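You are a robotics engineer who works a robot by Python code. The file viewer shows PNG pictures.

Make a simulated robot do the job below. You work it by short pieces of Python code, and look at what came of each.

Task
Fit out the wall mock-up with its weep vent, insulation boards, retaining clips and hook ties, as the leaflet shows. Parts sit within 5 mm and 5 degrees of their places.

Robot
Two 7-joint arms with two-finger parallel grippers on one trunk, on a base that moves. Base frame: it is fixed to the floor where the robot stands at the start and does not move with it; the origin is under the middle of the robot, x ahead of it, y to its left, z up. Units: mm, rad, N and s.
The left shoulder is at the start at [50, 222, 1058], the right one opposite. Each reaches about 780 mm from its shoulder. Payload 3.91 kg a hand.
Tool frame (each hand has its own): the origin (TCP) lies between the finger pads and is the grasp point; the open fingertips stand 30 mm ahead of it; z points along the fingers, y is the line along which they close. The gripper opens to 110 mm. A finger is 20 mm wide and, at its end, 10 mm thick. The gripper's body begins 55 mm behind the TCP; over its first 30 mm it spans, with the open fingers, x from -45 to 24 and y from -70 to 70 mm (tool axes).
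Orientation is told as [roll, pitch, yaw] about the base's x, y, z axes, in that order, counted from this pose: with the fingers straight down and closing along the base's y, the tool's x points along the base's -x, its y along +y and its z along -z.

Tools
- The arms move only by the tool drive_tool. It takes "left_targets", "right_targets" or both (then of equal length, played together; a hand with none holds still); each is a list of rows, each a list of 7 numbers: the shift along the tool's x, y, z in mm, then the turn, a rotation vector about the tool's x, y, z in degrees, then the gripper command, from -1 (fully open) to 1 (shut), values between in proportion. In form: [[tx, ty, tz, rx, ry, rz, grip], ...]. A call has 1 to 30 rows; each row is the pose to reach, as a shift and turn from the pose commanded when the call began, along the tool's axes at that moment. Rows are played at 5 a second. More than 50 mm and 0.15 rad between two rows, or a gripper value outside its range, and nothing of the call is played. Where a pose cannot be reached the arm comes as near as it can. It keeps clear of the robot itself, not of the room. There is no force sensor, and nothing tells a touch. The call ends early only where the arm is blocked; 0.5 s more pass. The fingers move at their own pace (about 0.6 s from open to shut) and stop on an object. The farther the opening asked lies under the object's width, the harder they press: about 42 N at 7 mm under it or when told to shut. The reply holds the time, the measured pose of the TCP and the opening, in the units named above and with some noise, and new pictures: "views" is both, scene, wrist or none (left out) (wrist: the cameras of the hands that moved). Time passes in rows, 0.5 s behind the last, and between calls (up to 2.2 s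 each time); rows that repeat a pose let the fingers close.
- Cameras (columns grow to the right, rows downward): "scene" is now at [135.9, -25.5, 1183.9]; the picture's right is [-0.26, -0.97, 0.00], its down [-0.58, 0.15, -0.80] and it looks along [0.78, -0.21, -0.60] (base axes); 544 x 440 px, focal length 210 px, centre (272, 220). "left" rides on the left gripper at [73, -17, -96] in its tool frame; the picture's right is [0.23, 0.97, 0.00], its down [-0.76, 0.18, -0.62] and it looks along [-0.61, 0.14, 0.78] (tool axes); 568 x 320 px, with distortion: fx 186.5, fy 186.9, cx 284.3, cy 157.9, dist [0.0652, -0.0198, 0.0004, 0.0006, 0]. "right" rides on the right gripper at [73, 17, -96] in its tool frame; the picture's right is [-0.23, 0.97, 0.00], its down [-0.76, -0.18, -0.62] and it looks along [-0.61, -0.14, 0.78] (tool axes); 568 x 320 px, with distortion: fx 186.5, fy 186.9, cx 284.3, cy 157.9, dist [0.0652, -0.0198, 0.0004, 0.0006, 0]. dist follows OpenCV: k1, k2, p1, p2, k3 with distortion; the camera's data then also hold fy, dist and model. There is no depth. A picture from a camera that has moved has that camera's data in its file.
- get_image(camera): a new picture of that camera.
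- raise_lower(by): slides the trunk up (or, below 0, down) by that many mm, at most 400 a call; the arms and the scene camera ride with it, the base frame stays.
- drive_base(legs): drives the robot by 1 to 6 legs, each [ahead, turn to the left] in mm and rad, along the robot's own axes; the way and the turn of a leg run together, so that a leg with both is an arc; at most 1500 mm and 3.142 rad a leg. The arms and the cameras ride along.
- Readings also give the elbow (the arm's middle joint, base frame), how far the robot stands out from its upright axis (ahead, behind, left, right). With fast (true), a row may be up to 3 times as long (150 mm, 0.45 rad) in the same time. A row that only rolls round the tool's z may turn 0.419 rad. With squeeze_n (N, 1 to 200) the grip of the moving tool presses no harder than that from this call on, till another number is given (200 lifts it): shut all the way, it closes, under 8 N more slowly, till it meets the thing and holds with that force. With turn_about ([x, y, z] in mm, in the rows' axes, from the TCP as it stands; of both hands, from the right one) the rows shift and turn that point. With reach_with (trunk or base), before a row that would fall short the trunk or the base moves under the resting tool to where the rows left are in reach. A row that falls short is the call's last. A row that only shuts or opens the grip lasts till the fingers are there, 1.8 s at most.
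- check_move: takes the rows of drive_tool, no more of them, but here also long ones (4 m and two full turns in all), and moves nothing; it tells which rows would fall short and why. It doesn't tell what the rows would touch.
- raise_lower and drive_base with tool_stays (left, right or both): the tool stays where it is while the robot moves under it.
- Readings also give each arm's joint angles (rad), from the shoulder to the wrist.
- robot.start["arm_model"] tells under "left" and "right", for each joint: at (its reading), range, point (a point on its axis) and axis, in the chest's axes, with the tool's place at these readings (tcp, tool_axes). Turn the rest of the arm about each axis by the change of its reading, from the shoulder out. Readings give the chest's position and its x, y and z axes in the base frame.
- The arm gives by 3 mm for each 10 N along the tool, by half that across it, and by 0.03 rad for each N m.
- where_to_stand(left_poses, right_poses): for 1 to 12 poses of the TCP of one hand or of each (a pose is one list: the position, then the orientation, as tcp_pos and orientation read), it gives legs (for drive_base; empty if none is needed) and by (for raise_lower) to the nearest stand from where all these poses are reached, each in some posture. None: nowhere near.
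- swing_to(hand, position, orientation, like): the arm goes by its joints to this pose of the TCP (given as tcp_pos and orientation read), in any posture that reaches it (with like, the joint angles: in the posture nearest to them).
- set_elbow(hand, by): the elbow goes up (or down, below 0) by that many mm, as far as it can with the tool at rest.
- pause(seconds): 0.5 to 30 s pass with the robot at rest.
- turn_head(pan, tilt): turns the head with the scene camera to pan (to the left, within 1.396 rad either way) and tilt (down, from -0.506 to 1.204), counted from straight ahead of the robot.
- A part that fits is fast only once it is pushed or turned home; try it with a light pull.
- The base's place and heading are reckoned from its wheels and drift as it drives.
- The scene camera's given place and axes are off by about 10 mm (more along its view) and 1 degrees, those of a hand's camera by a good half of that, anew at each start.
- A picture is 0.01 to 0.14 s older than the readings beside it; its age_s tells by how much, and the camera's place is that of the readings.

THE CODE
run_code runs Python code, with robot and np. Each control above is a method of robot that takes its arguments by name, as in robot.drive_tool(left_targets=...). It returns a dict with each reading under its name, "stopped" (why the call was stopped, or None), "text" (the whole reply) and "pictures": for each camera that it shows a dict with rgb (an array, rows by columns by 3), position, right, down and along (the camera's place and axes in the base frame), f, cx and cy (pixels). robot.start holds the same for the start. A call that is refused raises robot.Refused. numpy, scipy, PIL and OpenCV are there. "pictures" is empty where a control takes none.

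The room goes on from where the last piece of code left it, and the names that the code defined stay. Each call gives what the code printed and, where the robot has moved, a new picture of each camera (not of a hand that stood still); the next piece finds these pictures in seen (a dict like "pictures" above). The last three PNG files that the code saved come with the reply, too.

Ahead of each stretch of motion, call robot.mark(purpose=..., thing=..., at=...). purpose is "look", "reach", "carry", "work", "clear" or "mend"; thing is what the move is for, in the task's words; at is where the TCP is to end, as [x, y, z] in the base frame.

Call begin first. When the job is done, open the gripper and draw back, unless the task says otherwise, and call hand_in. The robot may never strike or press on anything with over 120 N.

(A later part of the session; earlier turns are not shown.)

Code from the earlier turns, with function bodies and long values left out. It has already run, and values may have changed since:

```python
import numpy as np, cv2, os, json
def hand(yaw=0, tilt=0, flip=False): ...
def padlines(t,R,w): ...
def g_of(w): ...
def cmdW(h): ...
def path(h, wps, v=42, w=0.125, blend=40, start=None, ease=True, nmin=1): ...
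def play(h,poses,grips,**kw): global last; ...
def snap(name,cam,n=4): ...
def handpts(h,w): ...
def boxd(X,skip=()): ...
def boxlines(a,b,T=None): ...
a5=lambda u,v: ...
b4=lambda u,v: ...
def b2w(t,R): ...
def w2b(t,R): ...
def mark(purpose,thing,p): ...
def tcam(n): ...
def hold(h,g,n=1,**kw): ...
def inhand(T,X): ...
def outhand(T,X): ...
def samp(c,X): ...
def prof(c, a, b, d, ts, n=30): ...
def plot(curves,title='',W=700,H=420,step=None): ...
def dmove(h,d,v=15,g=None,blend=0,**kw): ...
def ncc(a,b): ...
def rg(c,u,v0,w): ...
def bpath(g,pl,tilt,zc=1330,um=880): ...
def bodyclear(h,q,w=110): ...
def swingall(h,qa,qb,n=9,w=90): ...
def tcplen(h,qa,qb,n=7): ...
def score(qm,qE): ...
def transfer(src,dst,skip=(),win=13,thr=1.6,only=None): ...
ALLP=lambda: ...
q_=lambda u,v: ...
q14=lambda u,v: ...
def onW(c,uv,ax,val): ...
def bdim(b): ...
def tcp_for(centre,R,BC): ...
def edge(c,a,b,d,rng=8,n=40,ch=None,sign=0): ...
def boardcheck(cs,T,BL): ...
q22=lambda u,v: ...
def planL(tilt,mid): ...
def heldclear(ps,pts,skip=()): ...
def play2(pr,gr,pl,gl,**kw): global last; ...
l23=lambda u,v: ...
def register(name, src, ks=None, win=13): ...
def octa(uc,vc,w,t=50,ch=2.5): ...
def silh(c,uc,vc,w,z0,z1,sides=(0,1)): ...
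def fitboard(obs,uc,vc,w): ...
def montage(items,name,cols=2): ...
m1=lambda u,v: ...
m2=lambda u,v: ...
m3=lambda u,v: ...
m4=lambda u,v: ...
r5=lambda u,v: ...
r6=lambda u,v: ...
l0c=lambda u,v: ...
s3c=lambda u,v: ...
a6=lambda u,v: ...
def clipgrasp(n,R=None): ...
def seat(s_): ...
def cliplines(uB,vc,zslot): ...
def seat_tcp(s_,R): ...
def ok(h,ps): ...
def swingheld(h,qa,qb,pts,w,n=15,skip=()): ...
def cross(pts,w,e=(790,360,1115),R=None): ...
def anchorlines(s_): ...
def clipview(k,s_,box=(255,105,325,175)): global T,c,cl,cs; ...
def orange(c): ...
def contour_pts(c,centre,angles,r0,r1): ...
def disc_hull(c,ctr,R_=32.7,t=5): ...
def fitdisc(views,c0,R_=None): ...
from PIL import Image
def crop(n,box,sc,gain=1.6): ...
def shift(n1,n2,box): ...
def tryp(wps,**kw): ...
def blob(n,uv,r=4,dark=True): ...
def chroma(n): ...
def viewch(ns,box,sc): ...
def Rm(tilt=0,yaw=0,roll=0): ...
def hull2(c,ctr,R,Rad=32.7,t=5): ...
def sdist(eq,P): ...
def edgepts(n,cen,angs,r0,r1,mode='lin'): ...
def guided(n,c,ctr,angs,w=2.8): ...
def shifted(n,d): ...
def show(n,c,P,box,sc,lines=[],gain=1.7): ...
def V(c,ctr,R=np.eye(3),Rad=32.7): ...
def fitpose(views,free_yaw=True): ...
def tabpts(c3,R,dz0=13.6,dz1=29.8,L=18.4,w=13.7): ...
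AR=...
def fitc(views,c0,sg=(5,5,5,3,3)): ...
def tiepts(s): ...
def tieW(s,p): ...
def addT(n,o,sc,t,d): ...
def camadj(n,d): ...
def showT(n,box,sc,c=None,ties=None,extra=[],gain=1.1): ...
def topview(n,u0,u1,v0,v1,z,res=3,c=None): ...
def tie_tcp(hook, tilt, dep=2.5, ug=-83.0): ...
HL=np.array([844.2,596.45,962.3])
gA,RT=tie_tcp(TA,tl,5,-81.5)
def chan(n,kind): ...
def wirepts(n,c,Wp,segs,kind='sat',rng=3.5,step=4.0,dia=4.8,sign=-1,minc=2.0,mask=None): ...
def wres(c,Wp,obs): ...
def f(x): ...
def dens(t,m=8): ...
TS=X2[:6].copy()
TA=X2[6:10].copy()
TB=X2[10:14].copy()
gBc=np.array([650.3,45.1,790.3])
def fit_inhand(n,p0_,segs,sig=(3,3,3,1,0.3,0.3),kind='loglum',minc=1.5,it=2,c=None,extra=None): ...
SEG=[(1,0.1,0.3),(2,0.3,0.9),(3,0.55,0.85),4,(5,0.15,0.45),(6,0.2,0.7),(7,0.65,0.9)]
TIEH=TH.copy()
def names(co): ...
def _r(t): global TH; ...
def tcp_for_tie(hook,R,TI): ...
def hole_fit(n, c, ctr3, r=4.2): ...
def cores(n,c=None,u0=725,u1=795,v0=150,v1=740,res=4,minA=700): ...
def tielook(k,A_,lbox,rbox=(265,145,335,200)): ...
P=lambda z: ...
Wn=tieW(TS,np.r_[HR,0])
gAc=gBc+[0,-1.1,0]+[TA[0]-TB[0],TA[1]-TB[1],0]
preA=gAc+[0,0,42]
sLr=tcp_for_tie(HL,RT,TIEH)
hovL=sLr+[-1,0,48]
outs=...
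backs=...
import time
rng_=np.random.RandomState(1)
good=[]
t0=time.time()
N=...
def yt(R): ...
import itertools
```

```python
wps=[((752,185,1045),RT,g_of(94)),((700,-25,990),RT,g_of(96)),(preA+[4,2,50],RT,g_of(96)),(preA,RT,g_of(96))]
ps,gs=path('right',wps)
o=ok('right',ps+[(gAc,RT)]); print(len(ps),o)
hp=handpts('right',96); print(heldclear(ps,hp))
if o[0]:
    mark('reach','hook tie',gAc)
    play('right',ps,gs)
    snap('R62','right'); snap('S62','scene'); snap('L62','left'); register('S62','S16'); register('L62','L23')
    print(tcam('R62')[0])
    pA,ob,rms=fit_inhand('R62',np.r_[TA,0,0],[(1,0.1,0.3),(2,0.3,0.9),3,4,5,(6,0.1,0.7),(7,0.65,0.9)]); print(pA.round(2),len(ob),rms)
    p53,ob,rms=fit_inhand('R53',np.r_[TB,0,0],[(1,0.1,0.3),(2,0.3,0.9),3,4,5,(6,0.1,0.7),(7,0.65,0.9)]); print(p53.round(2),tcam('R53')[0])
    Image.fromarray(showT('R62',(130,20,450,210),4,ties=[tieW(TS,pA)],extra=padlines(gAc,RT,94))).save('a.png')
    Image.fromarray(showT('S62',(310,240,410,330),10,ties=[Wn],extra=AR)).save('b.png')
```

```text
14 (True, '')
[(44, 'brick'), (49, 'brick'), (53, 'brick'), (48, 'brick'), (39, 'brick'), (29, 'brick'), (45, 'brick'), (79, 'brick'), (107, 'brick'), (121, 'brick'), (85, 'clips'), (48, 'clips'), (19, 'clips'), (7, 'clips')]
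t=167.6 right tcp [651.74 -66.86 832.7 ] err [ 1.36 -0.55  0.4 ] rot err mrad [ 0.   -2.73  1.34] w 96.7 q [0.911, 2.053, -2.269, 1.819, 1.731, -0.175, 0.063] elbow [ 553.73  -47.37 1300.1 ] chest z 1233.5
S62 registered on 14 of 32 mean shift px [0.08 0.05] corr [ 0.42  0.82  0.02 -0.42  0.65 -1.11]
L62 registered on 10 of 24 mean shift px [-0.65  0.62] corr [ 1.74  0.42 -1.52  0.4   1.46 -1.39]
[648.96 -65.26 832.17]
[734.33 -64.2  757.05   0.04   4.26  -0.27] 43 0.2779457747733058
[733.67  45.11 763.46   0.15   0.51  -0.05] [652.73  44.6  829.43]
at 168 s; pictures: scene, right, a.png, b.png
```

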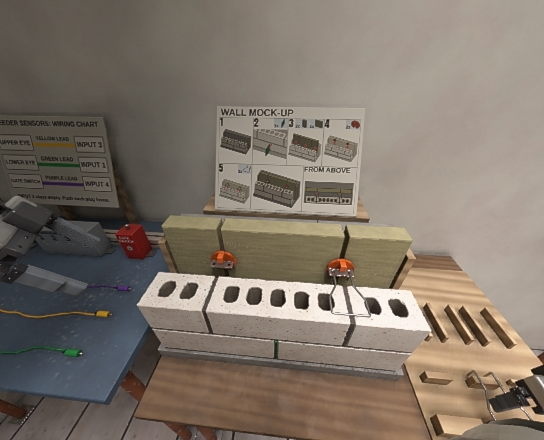

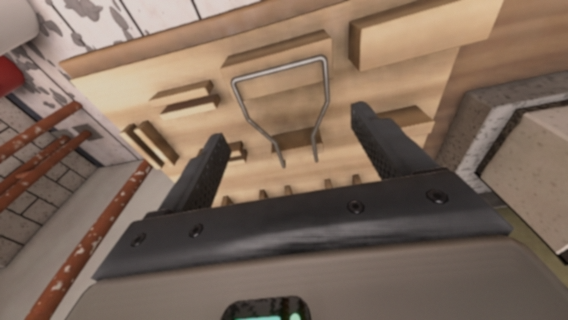

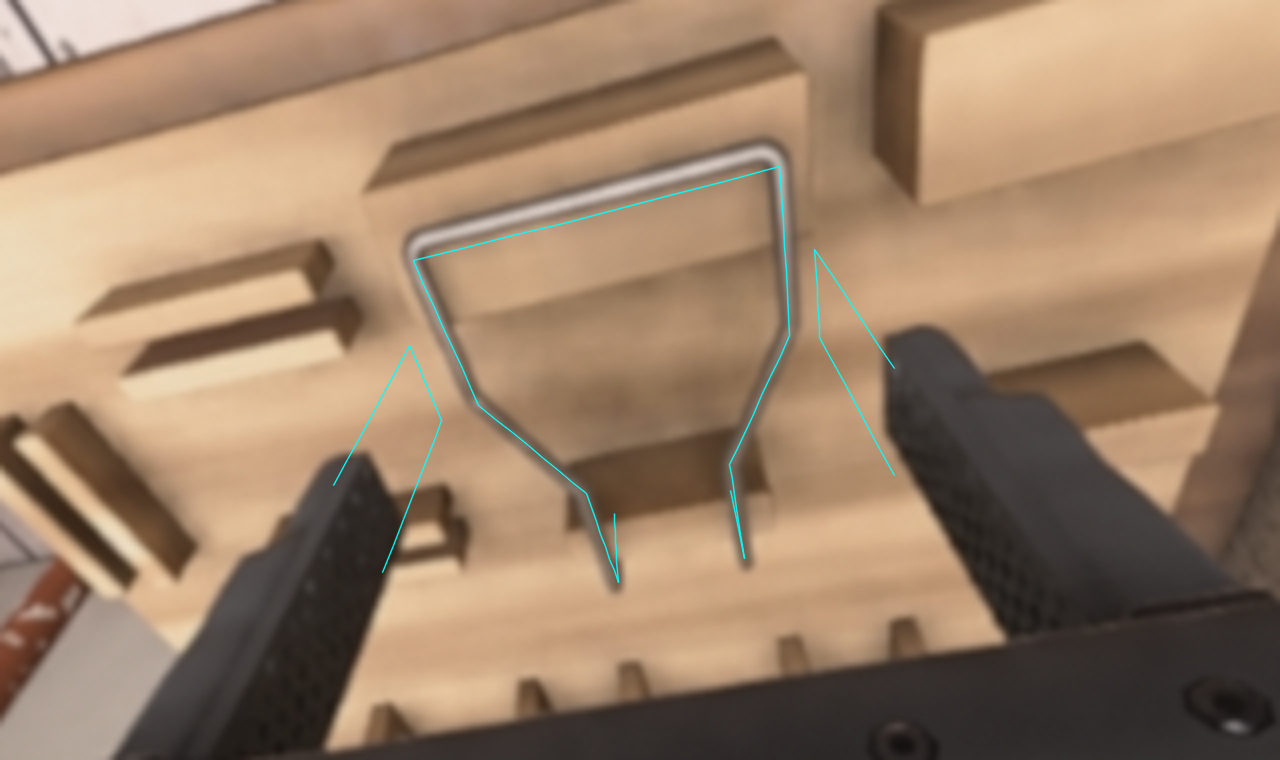

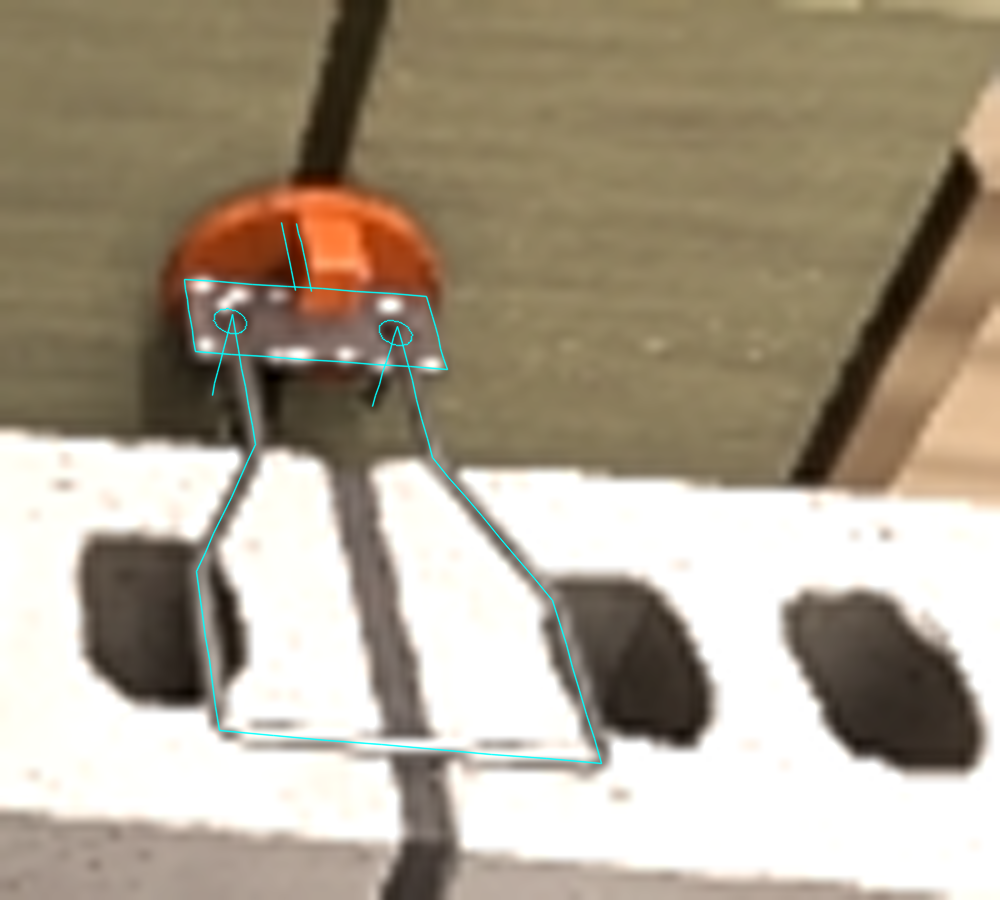

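```python
SG=[(1,0.1,0.3),(2,0.3,0.9),3,4,5,(6,0.1,0.7),(7,0.65,0.9)]
pA,ob,rms=fit_inhand('R62',np.r_[TA+[-2.5,0.7,-1,0],0,0],SG); print(pA.round(2),len(ob),rms)
T62=tcam('R62'); 
IA=inhand(T62,tieW(TS,pA)); print(IA[[1,8,4,5]].round(1)); print(TIEH[[1,8,4,5]].round(1))
d=RT@((IA-TIEH)[[3,4,5,6]].mean(0)); print('move',d)
p0,_=cmdW('right'); print(p0+d,gAc)
Image.fromarray(showT('R62',(200,30,360,190),6,ties=[tieW(TS,pA)])).save('a.png')
```

```text
[731.29 -64.06 763.68   0.11   0.54  -0.02] 45 0.15122989319107324
[[-75.9 -18.8  75.6]
 [-75.9  21.2  75.5]
 [ 35.2 -36.7  64.7]
 [ 35.2  39.3  64.4]]
[[-80.  -19.8  33.1]
 [-80.   20.2  33.3]
 [ 31.2 -37.7  21.9]
 [ 31.1  38.4  22.2]]
move [ -0.37   0.94 -42.68]
[650.02 -65.37 789.62] [650.39 -66.31 790.3 ]
at 168 s; pictures: a.png
```

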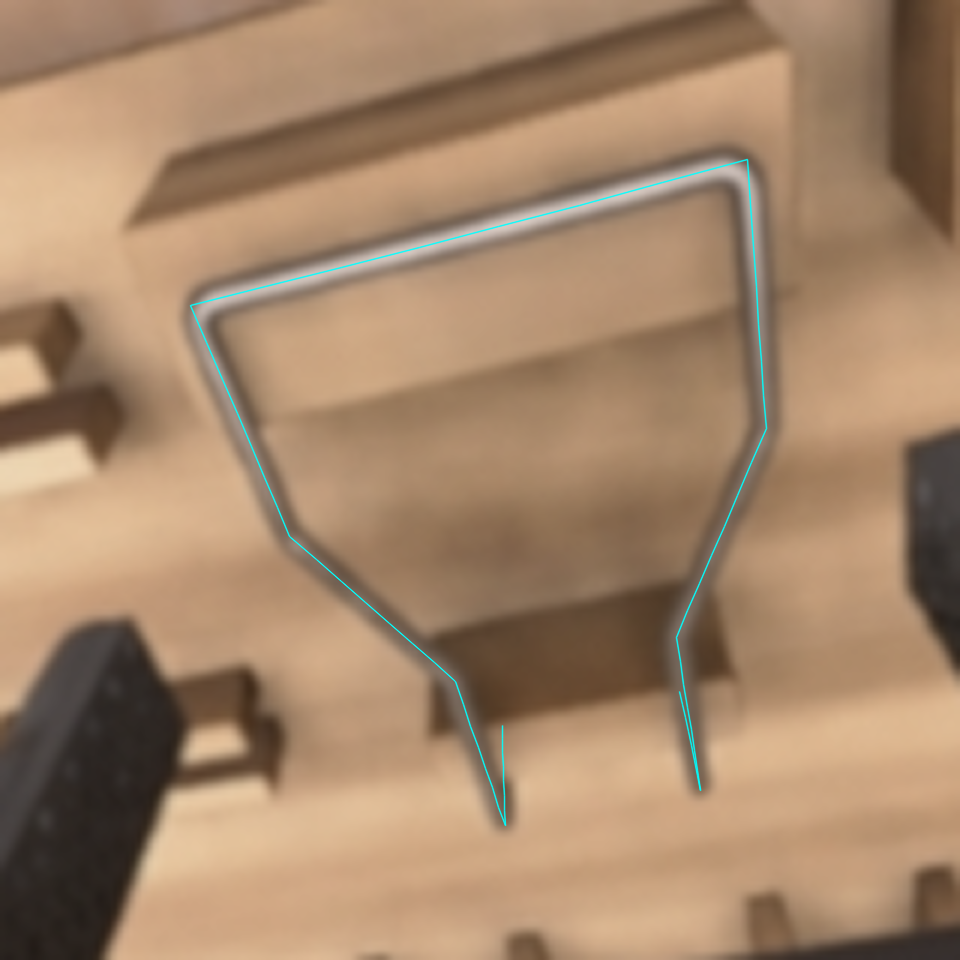

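```python
gAc=np.array([650.3,-65.6,790.0])
ps,gs=path('right',[(gAc,RT,g_of(93))],v=15)
w=ps+[(gAc+[0,0,50],RT)]+[(np.array(p,float),RT) for p in ((680,-45,940),(705,80,1090),(762,300,1065),(760,480,1060))]+[(hovL,RT),(sLr,RT)]
print(ok('right',ps),ok('right',w))
mark('reach','hook tie',gAc)
play('right',ps,gs)
snap('R63','right'); T63=tcam('R63'); print(T63[0])
def fit_tie_cam(n,TI,segs):
    # start from the in-hand model, so that noise in the camera's stated place does not matter
    T=tcam(n); W0=outhand(T,TI); o_=(W0[1]+W0[8])/2
    p,ob,rms=fit_inhand(n,np.r_[o_,0,0.5,0],segs); return inhand(T,tieW(TS,p)),len(ob),rms,p
I63,k,rms,p=fit_tie_cam('R63',TIEH,SG); print(k,rms,p.round(2),'offset to first grip',(RT@((I63-TIEH)[[3,4,5,6]].mean(0))).round(2))
Image.fromarray(showT('R63',(150,50,420,210),5,ties=[outhand(T63,I63)])).save('a.png')
```

```text
(True, '') (True, '')
t=169.1 right tcp [651.5  -65.89 789.  ] err [ 1.2  -0.29 -1.  ] rot err mrad [-1.99 -0.73  1.16] w 93.9 q [0.998, 1.888, -2.452, 1.703, 1.761, -0.058, 0.106] elbow [ 584.21  -47.34 1265.5 ] chest z 1233.5
[651.11 -65.27 790.35]
44 0.21974698489746985 [732.37 -64.81 764.35  -0.01   0.71  -0.11] offset to first grip [-1.38  0.23  0.1 ]
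at 169 s; pictures: scene, right, a.png
```

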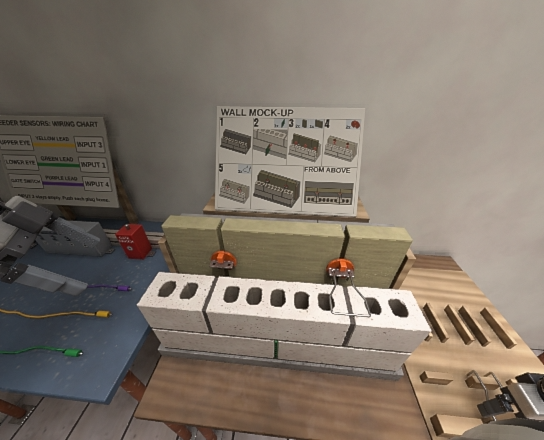

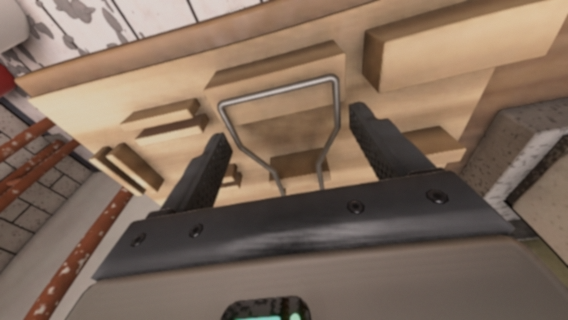

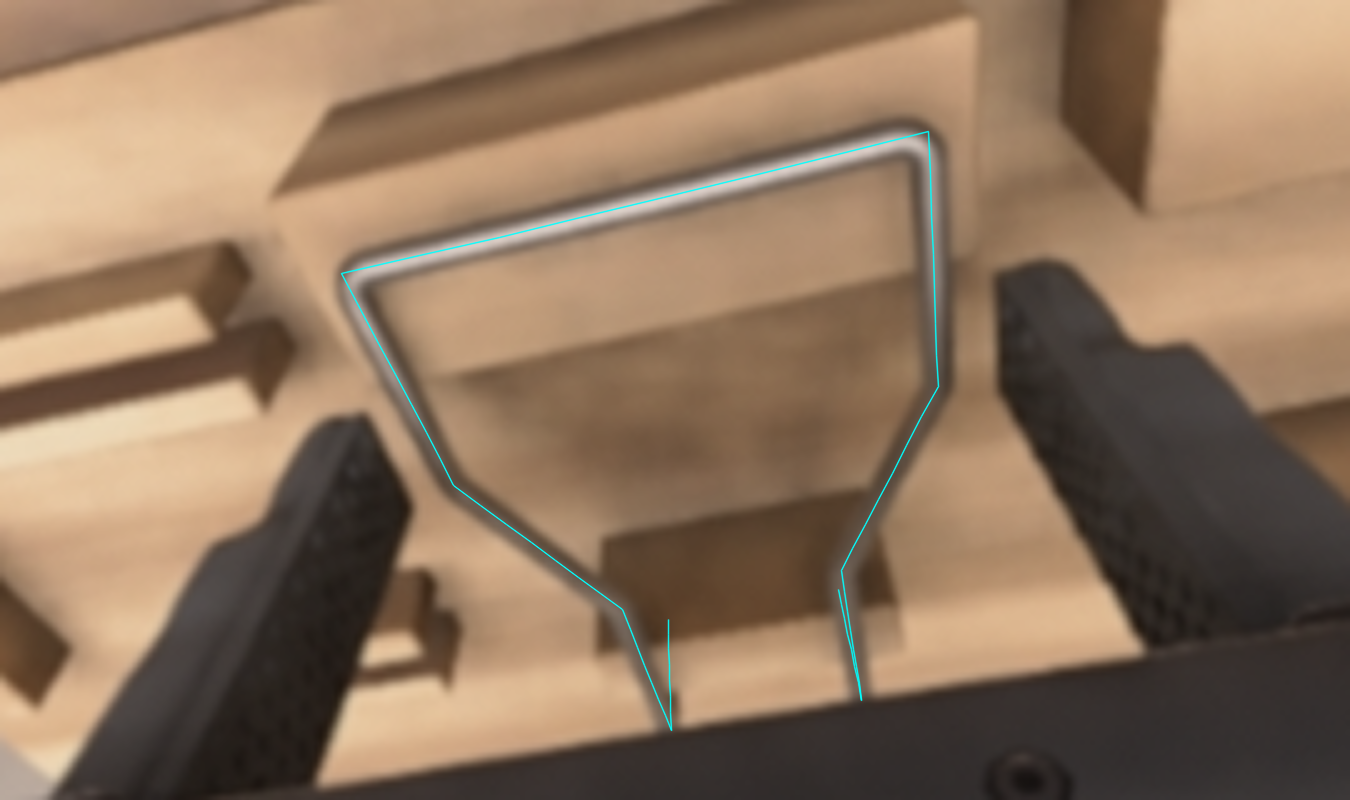

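```python
g_=gAc+[-0.9,0.2,0]
mark('reach','hook tie',g_)
play('right',[(g_,RT),(g_,RT),(g_,RT)],[g_of(86),1,1],squeeze_n=45)
snap('R64','right'); T64=tcam('R64')
I64,k,rms,p=fit_tie_cam('R64',I63,SEG); print(k,rms,p.round(2),'offset to first grip',(RT@((I64-TIEH)[[3,4,5,6]].mean(0))).round(2),(RT@((I64-TIEH)[[0,9]].mean(0))).round(2))
Image.fromarray(showT('R64',(150,50,420,210),5,ties=[outhand(T64,I64)])).save('a.png')
TIEH1=TIEH.copy(); TIEH=I64.copy()
sLr=tcp_for_tie(HL,RT,TIEH); hovL=sLr+[-1,0,50]; print(sLr)
p0,_=cmdW('right')
cands=[]
for b1,b2,b3,b4 in itertools.product([(680,-45,940),(700,-45,960)],[(705,80,1090),(720,80,1080),(735,80,1060)],[(762,300,1065),(766,280,1075)],[(760,500,1060)]):
    wps=[(p0+[0,0,50],RT,1.0,22)]+[(m,RT,1.0) for m in (b1,b2,b3,b4)]+[(hovL+[-1,0,16],RT,1.0),(hovL,RT,1.0,15)]
    ps,gs=path('right',wps)
    o=ok('right',ps+[(sLr,RT)]) if len(ps)<30 else ok('right',ps[::2]+[(sLr,RT)])
    print(b1,b2,b3,len(ps),o[0],o[1][:70],min(heldclear(ps[3:-2],dens(TIEH),skip=('ties',))))
```

```text
t=170.2 right tcp [650.36 -65.04 790.  ] err [0.96 0.36 0.  ] rot err mrad [ 0.   -0.73  1.34] w 79.6 q [0.977, 1.881, -2.443, 1.707, 1.754, -0.044, 0.12] elbow [ 591.2   -46.03 1262.3 ] chest z 1233.5
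35 0.23249093991112774 [732.2  -64.69 764.64  -0.18   0.61  -0.05] offset to first grip [-0.06  0.03  0.02] [-0.05  0.12  0.04]
[761.69 596.34 988.34]
(680, -45, 940) (705, 80, 1090) (762, 300, 1065) 25 True  (18, 'leaf')
(680, -45, 940) (705, 80, 1090) (766, 280, 1075) 25 True  (16, 'bR')
(680, -45, 940) (720, 80, 1080) (762, 300, 1065) 25 True  (18, 'leaf')
(680, -45, 940) (720, 80, 1080) (766, 280, 1075) 25 True  (16, 'bR')
(680, -45, 940) (735, 80, 1060) (762, 300, 1065) 25 True  (18, 'leaf')
(680, -45, 940) (735, 80, 1060) (766, 280, 1075) 25 True  (16, 'bR')
(700, -45, 960) (705, 80, 1090) (762, 300, 1065) 25 True  (18, 'leaf')
(700, -45, 960) (705, 80, 1090) (766, 280, 1075) 25 True  (16, 'bR')
(700, -45, 960) (720, 80, 1080) (762, 300, 1065) 25 True  (18, 'leaf')
(700, -45, 960) (720, 80, 1080) (766, 280, 1075) 25 True  (16, 'bR')
(700, -45, 960) (735, 80, 1060) (762, 300, 1065) 25 True  (18, 'leaf')
(700, -45, 960) (735, 80, 1060) (766, 280, 1075) 25 True  (16, 'bR')
at 170 s; pictures: scene, right, a.png
```

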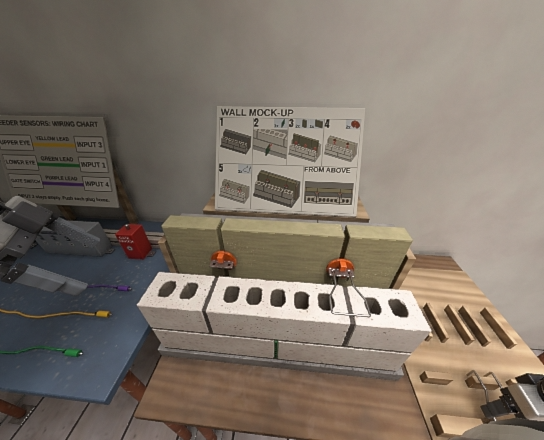

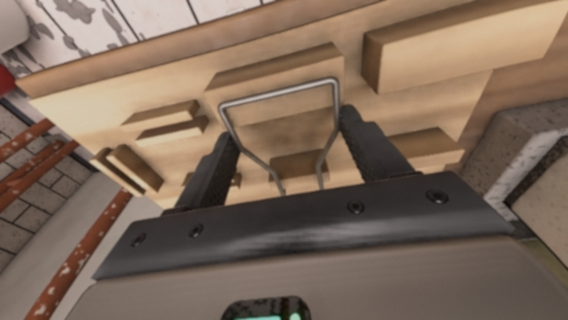

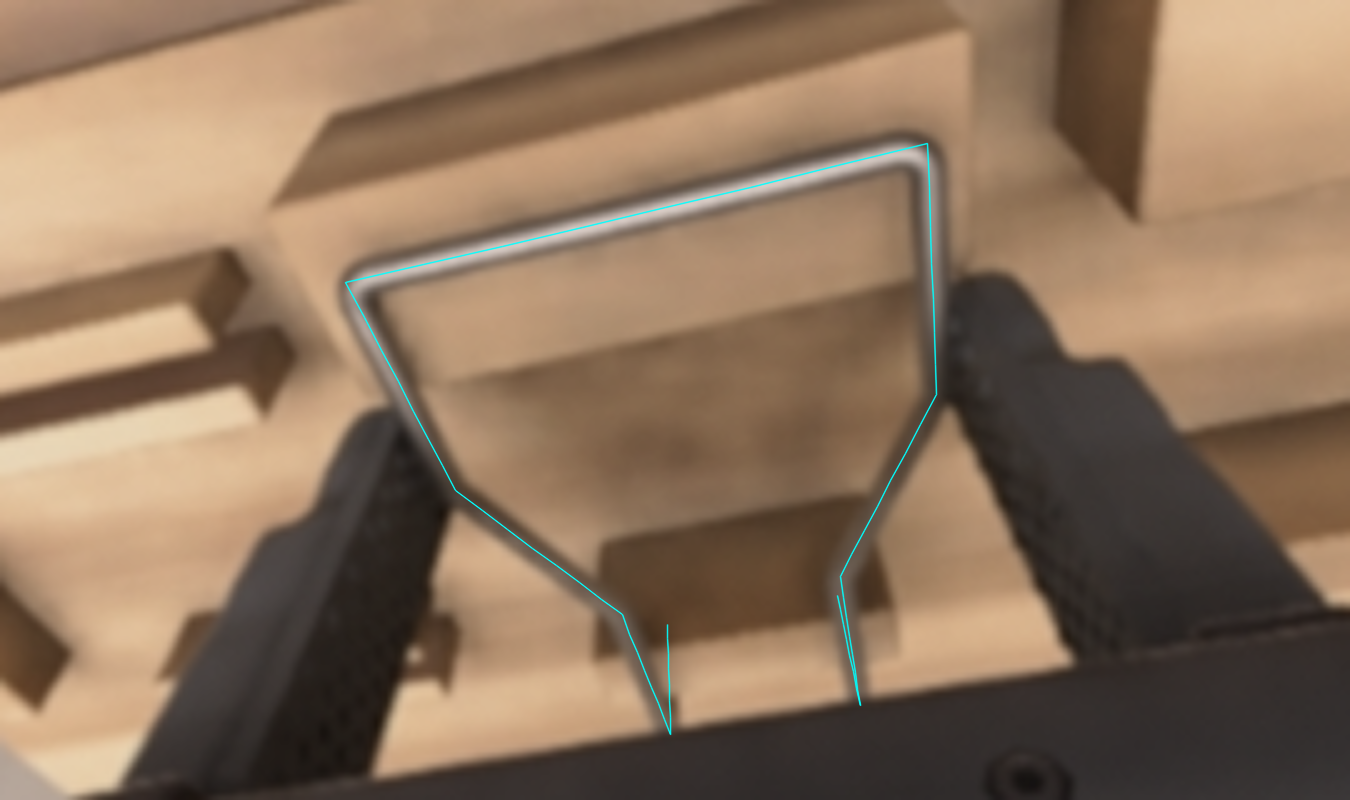

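```python
hovL=sLr+[-1,0,45]
wps=[(p0+[0,0,50],RT,1.0,22)]+[(m,RT,1.0) for m in ((688,-45,950),(720,80,1078),(761,300,1066),(758,500,1060))]+[(hovL+[-1.5,-2,20],RT,1.0),(hovL,RT,1.0,12)]
ps,gs=path('right',wps)
o=ok('right',ps+[(sLr,RT)]); print(len(ps),o,[p[0].round().tolist() for p in ps[-6:]])
AL=anchorlines('L')
if o[0]:
    mark('carry','hook tie',sLr)
    play('right',ps,gs)
    T,Wt=tielook(65,AL,(245,100,315,160),(265,140,335,200))
```

```text
25 (True, '') [[758.0, 494.0, 1060.0], [758.0, 536.0, 1057.0], [759.0, 575.0, 1054.0], [760.0, 594.0, 1046.0], [760.0, 596.0, 1037.0], [761.0, 596.0, 1033.0]]
t=175.8 right tcp [ 761.38  597.08 1032.  ] err [ 0.69  0.74 -1.34] rot err mrad [1.   0.27 1.42] w 79.6 q [1.414, 0.349, -1.393, 1.621, 1.344, -1.717, 1.784] elbow [ 789.39  312.64 1185.  ] chest z 1228.4
L65 registered on 8 of 24 mean shift px [-0.63  0.6 ] corr [ 1.57  0.19 -1.39  1.02  1.22 -1.02]
S65 registered on 12 of 32 mean shift px [-0.12  0.47] corr [ 1.22 -0.08 -0.6   1.72  1.32 -1.26]
[ 762.5   597.86 1032.09] [[844.6, 578.2, 975.1], [844.6, 618.3, 975.2]] cores [[759.5, 395.0], [760.4, 446.1], [760.7, 498.2], [760.3, 699.1]]
at 176 s; pictures: scene, right, a.png, b.png
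```

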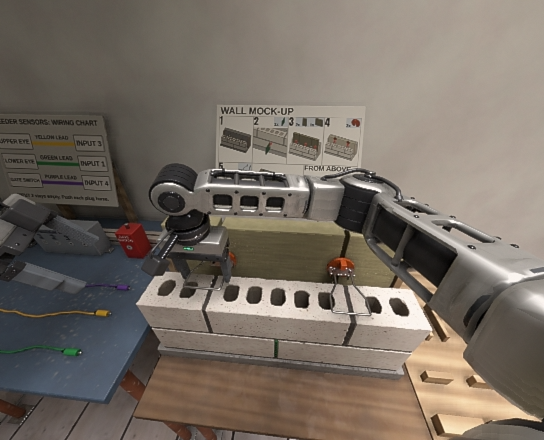

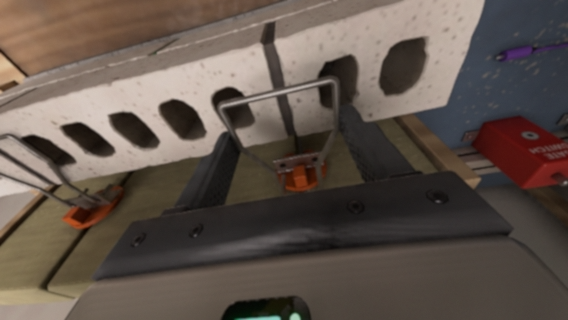

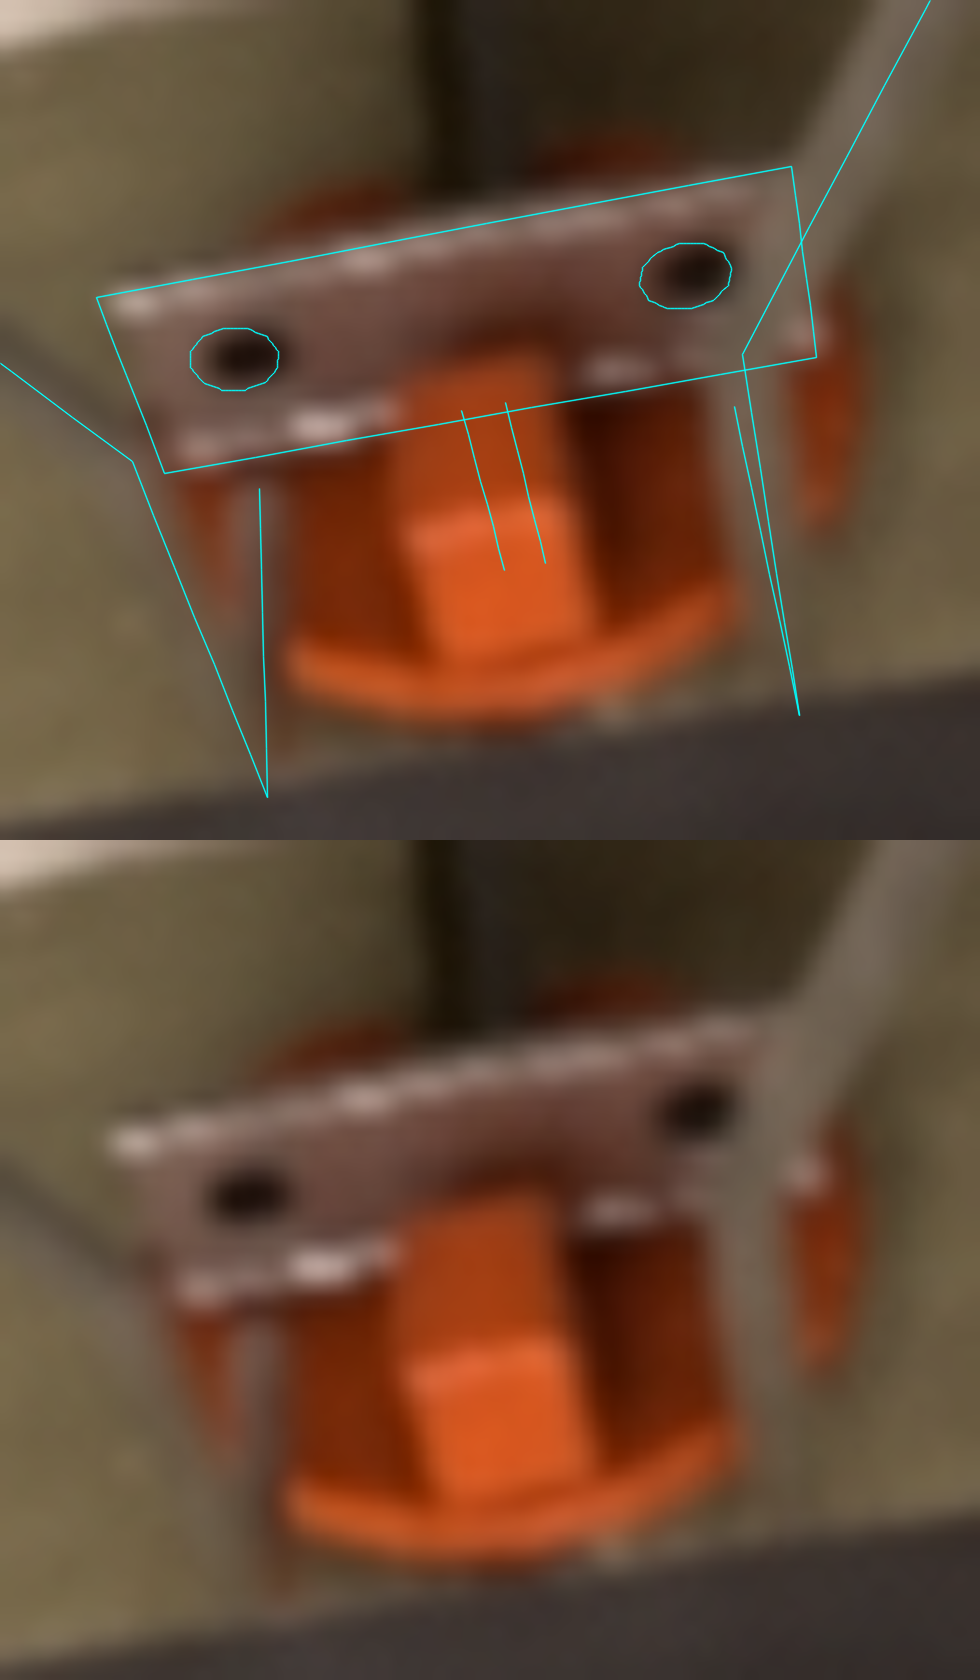

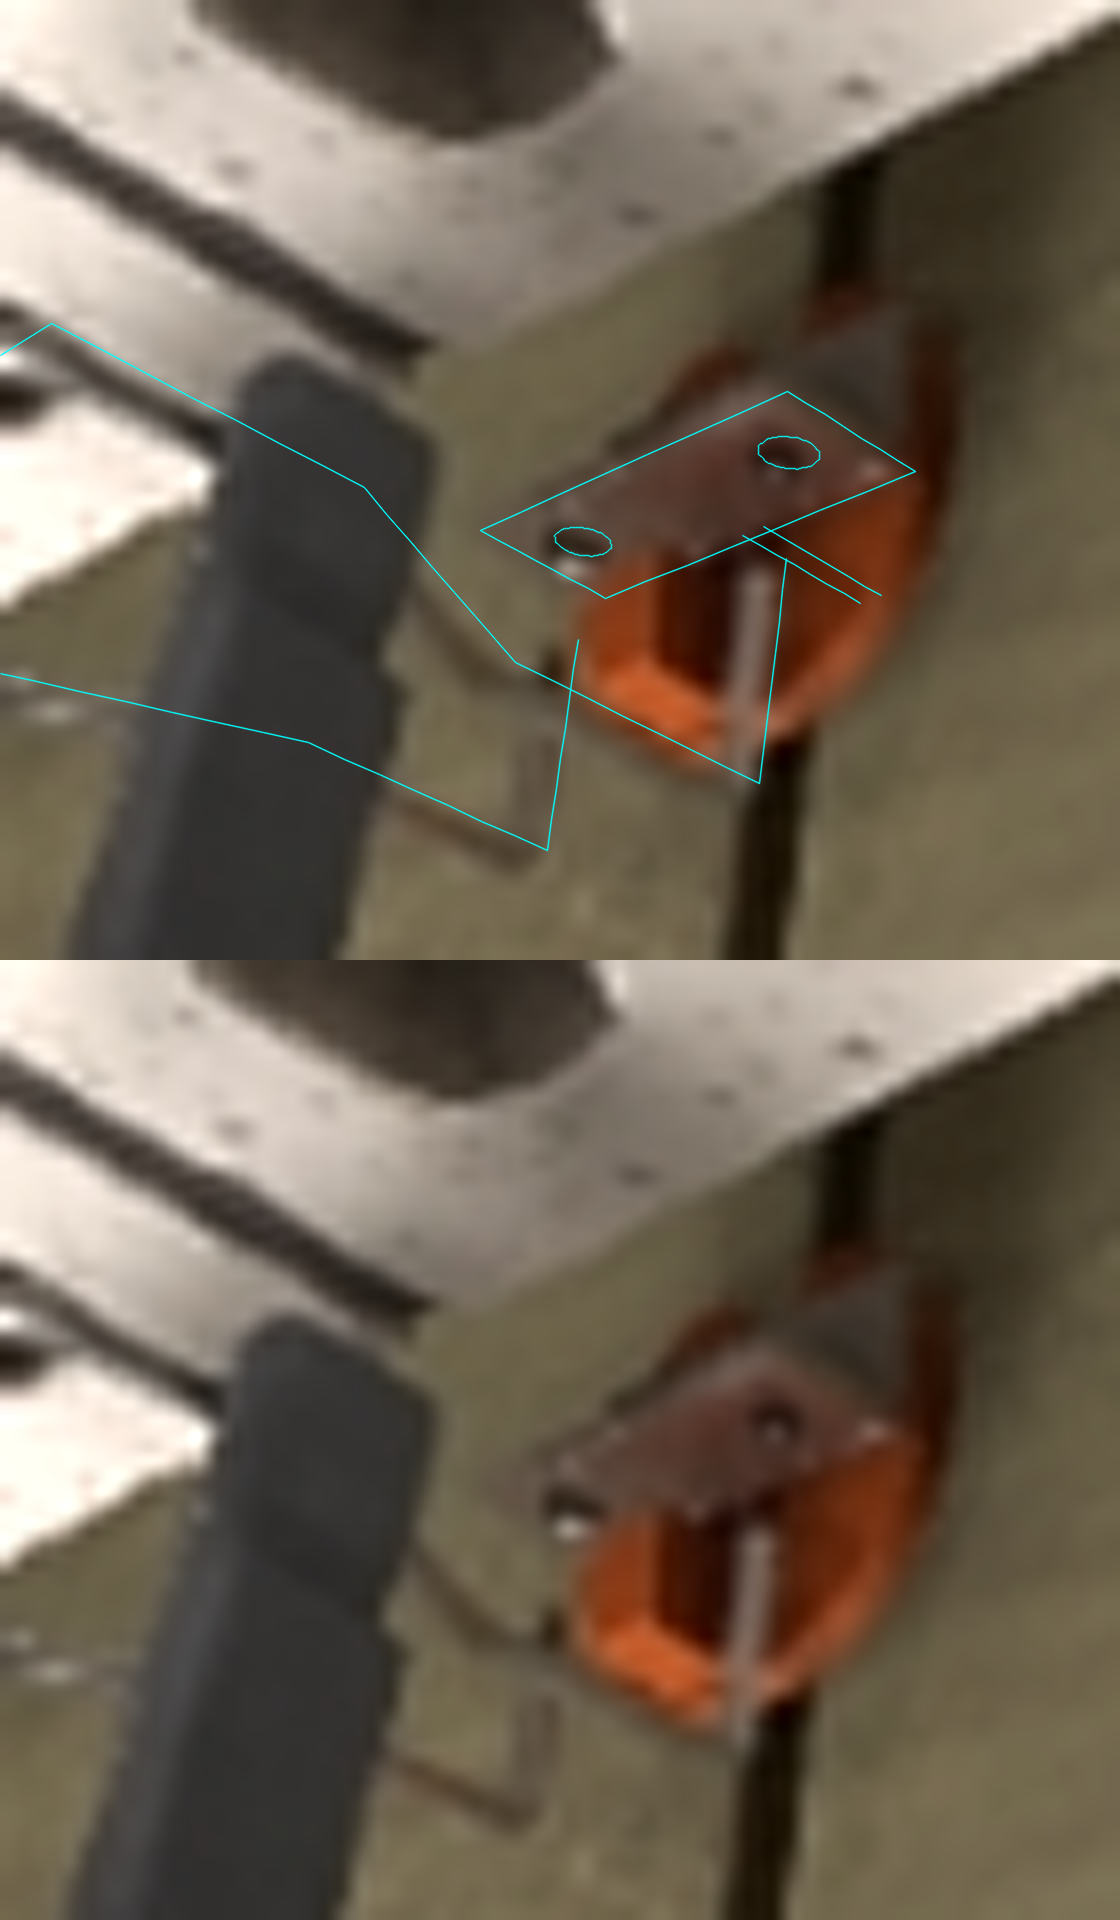

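```python
mark('carry','hook tie',sLr)
dmove('right',[0.8,-0.6,-12.5],v=7)
T,Wt=tielook(66,AL,(260,108,310,150),(265,145,335,200))
```

```text
t=176.9 right tcp [ 762.47  596.43 1021.3 ] err [0.98 0.68 0.46] rot err mrad [1.   0.27 1.42] w 79.6 q [1.393, 0.354, -1.405, 1.625, 1.323, -1.7, 1.782] elbow [ 788.52  312.83 1181.8 ] chest z 1228.4
L66 registered on 9 of 24 mean shift px [-0.65  0.61] corr [ 1.6   0.19 -1.35  1.24  1.27 -1.03]
S66 registered on 10 of 32 mean shift px [0.05 0.1 ] corr [ 0.69  0.95 -0.02  0.08  0.89 -2.54]
[ 762.4   595.92 1020.5 ] [[844.5, 576.2, 963.5], [844.6, 616.2, 963.6]] cores [[759.0, 394.1], [760.1, 445.2], [760.5, 497.3], [760.5, 698.2]]
at 177 s; pictures: scene, right, a.png, b.png
```

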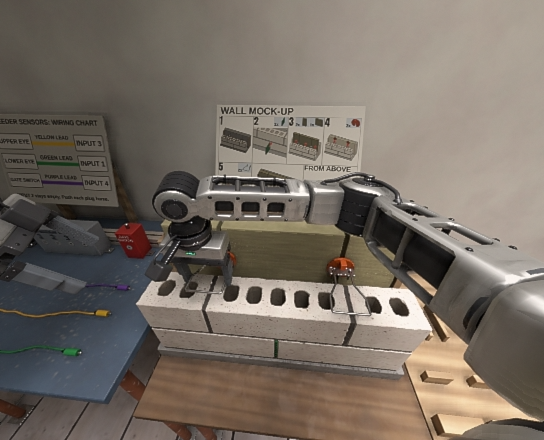

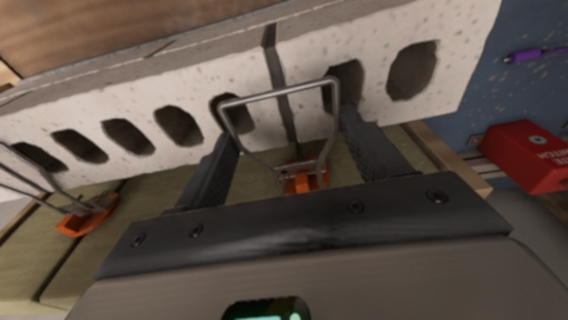

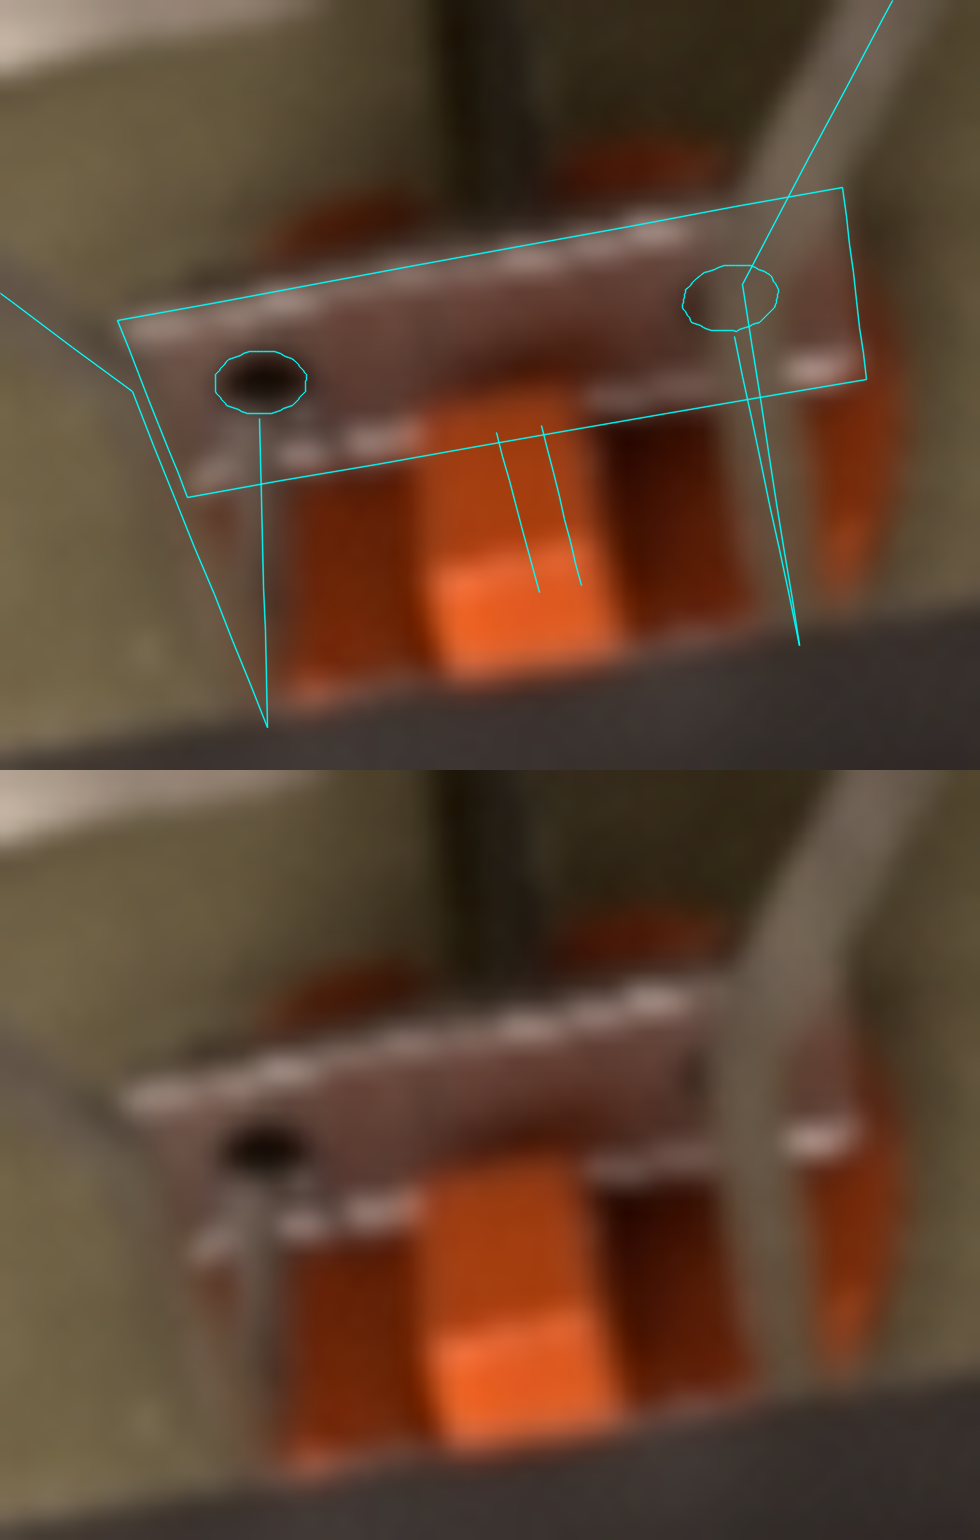

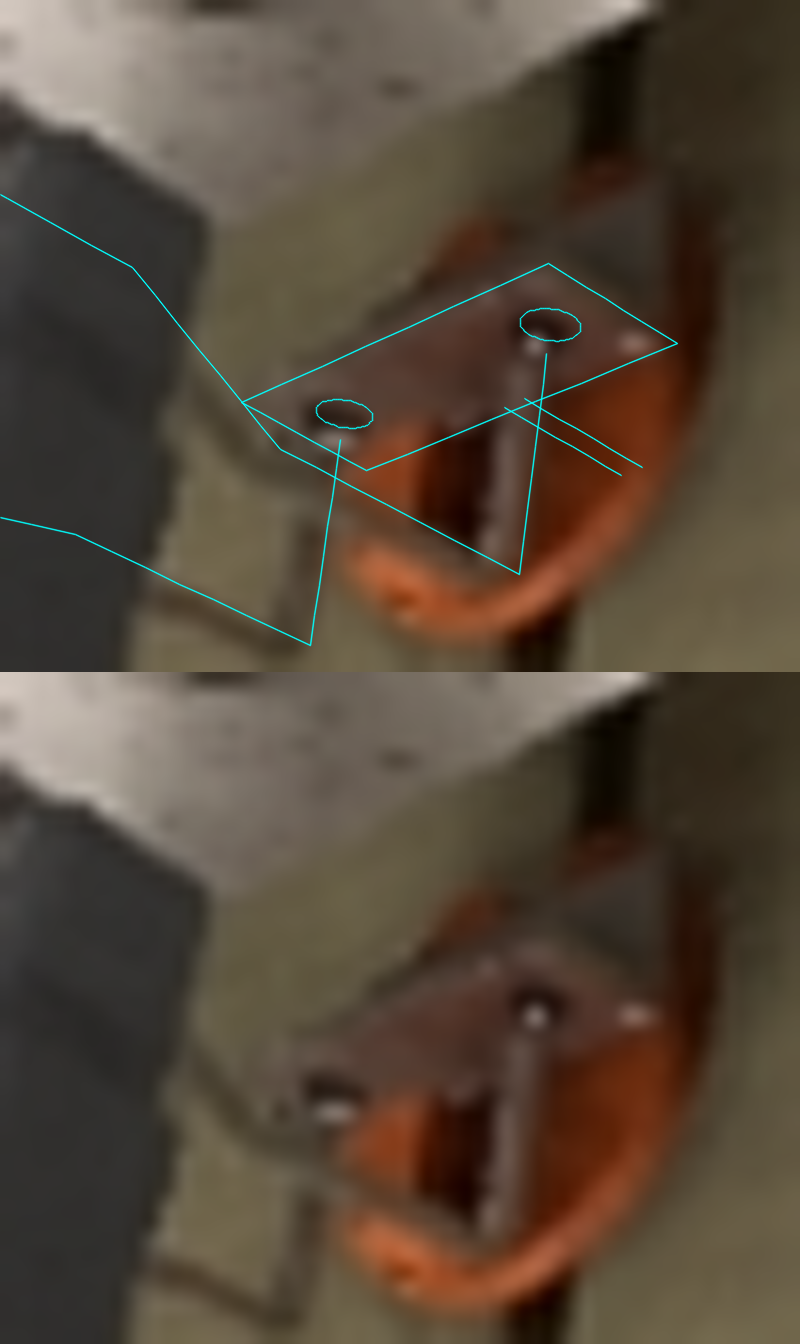

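```python
p0,_=cmdW('right')
mark('carry','hook tie',sLr)
P=lambda z: np.array([p0[0]+0.9,p0[1]+0.4,z])
play('right',[(P(p0[2]-2),RT),(P(p0[2]-6),RT),(P(p0[2]-9.5),RT)],[1]*3)
T,Wt=tielook(67,AL,(260,108,310,150),(265,145,335,200))
```

```text
t=177.8 right tcp [ 763.83  597.18 1010.9 ] err [ 1.44  1.03 -0.44] rot err mrad [0.99 2.27 1.42] w 79.6 q [1.375, 0.354, -1.414, 1.618, 1.306, -1.682, 1.777] elbow [ 788.88  311.79 1174.7 ] chest z 1228.4
L67 registered on 8 of 24 mean shift px [-0.65  0.6 ] corr [ 1.59  0.23 -1.37  1.03  1.25 -1.06]
S67 registered on 11 of 32 mean shift px [-0.18  0.09] corr [ 0.54  0.79  0.09  0.38  0.77 -2.49]
[ 762.69  596.81 1011.78] [[844.7, 577.1, 954.7], [844.8, 617.2, 954.8]] cores [[759.6, 391.7], [760.7, 443.5], [761.1, 496.4], [760.8, 700.1]]
at 178 s; pictures: scene, right, a.png, b.png
```

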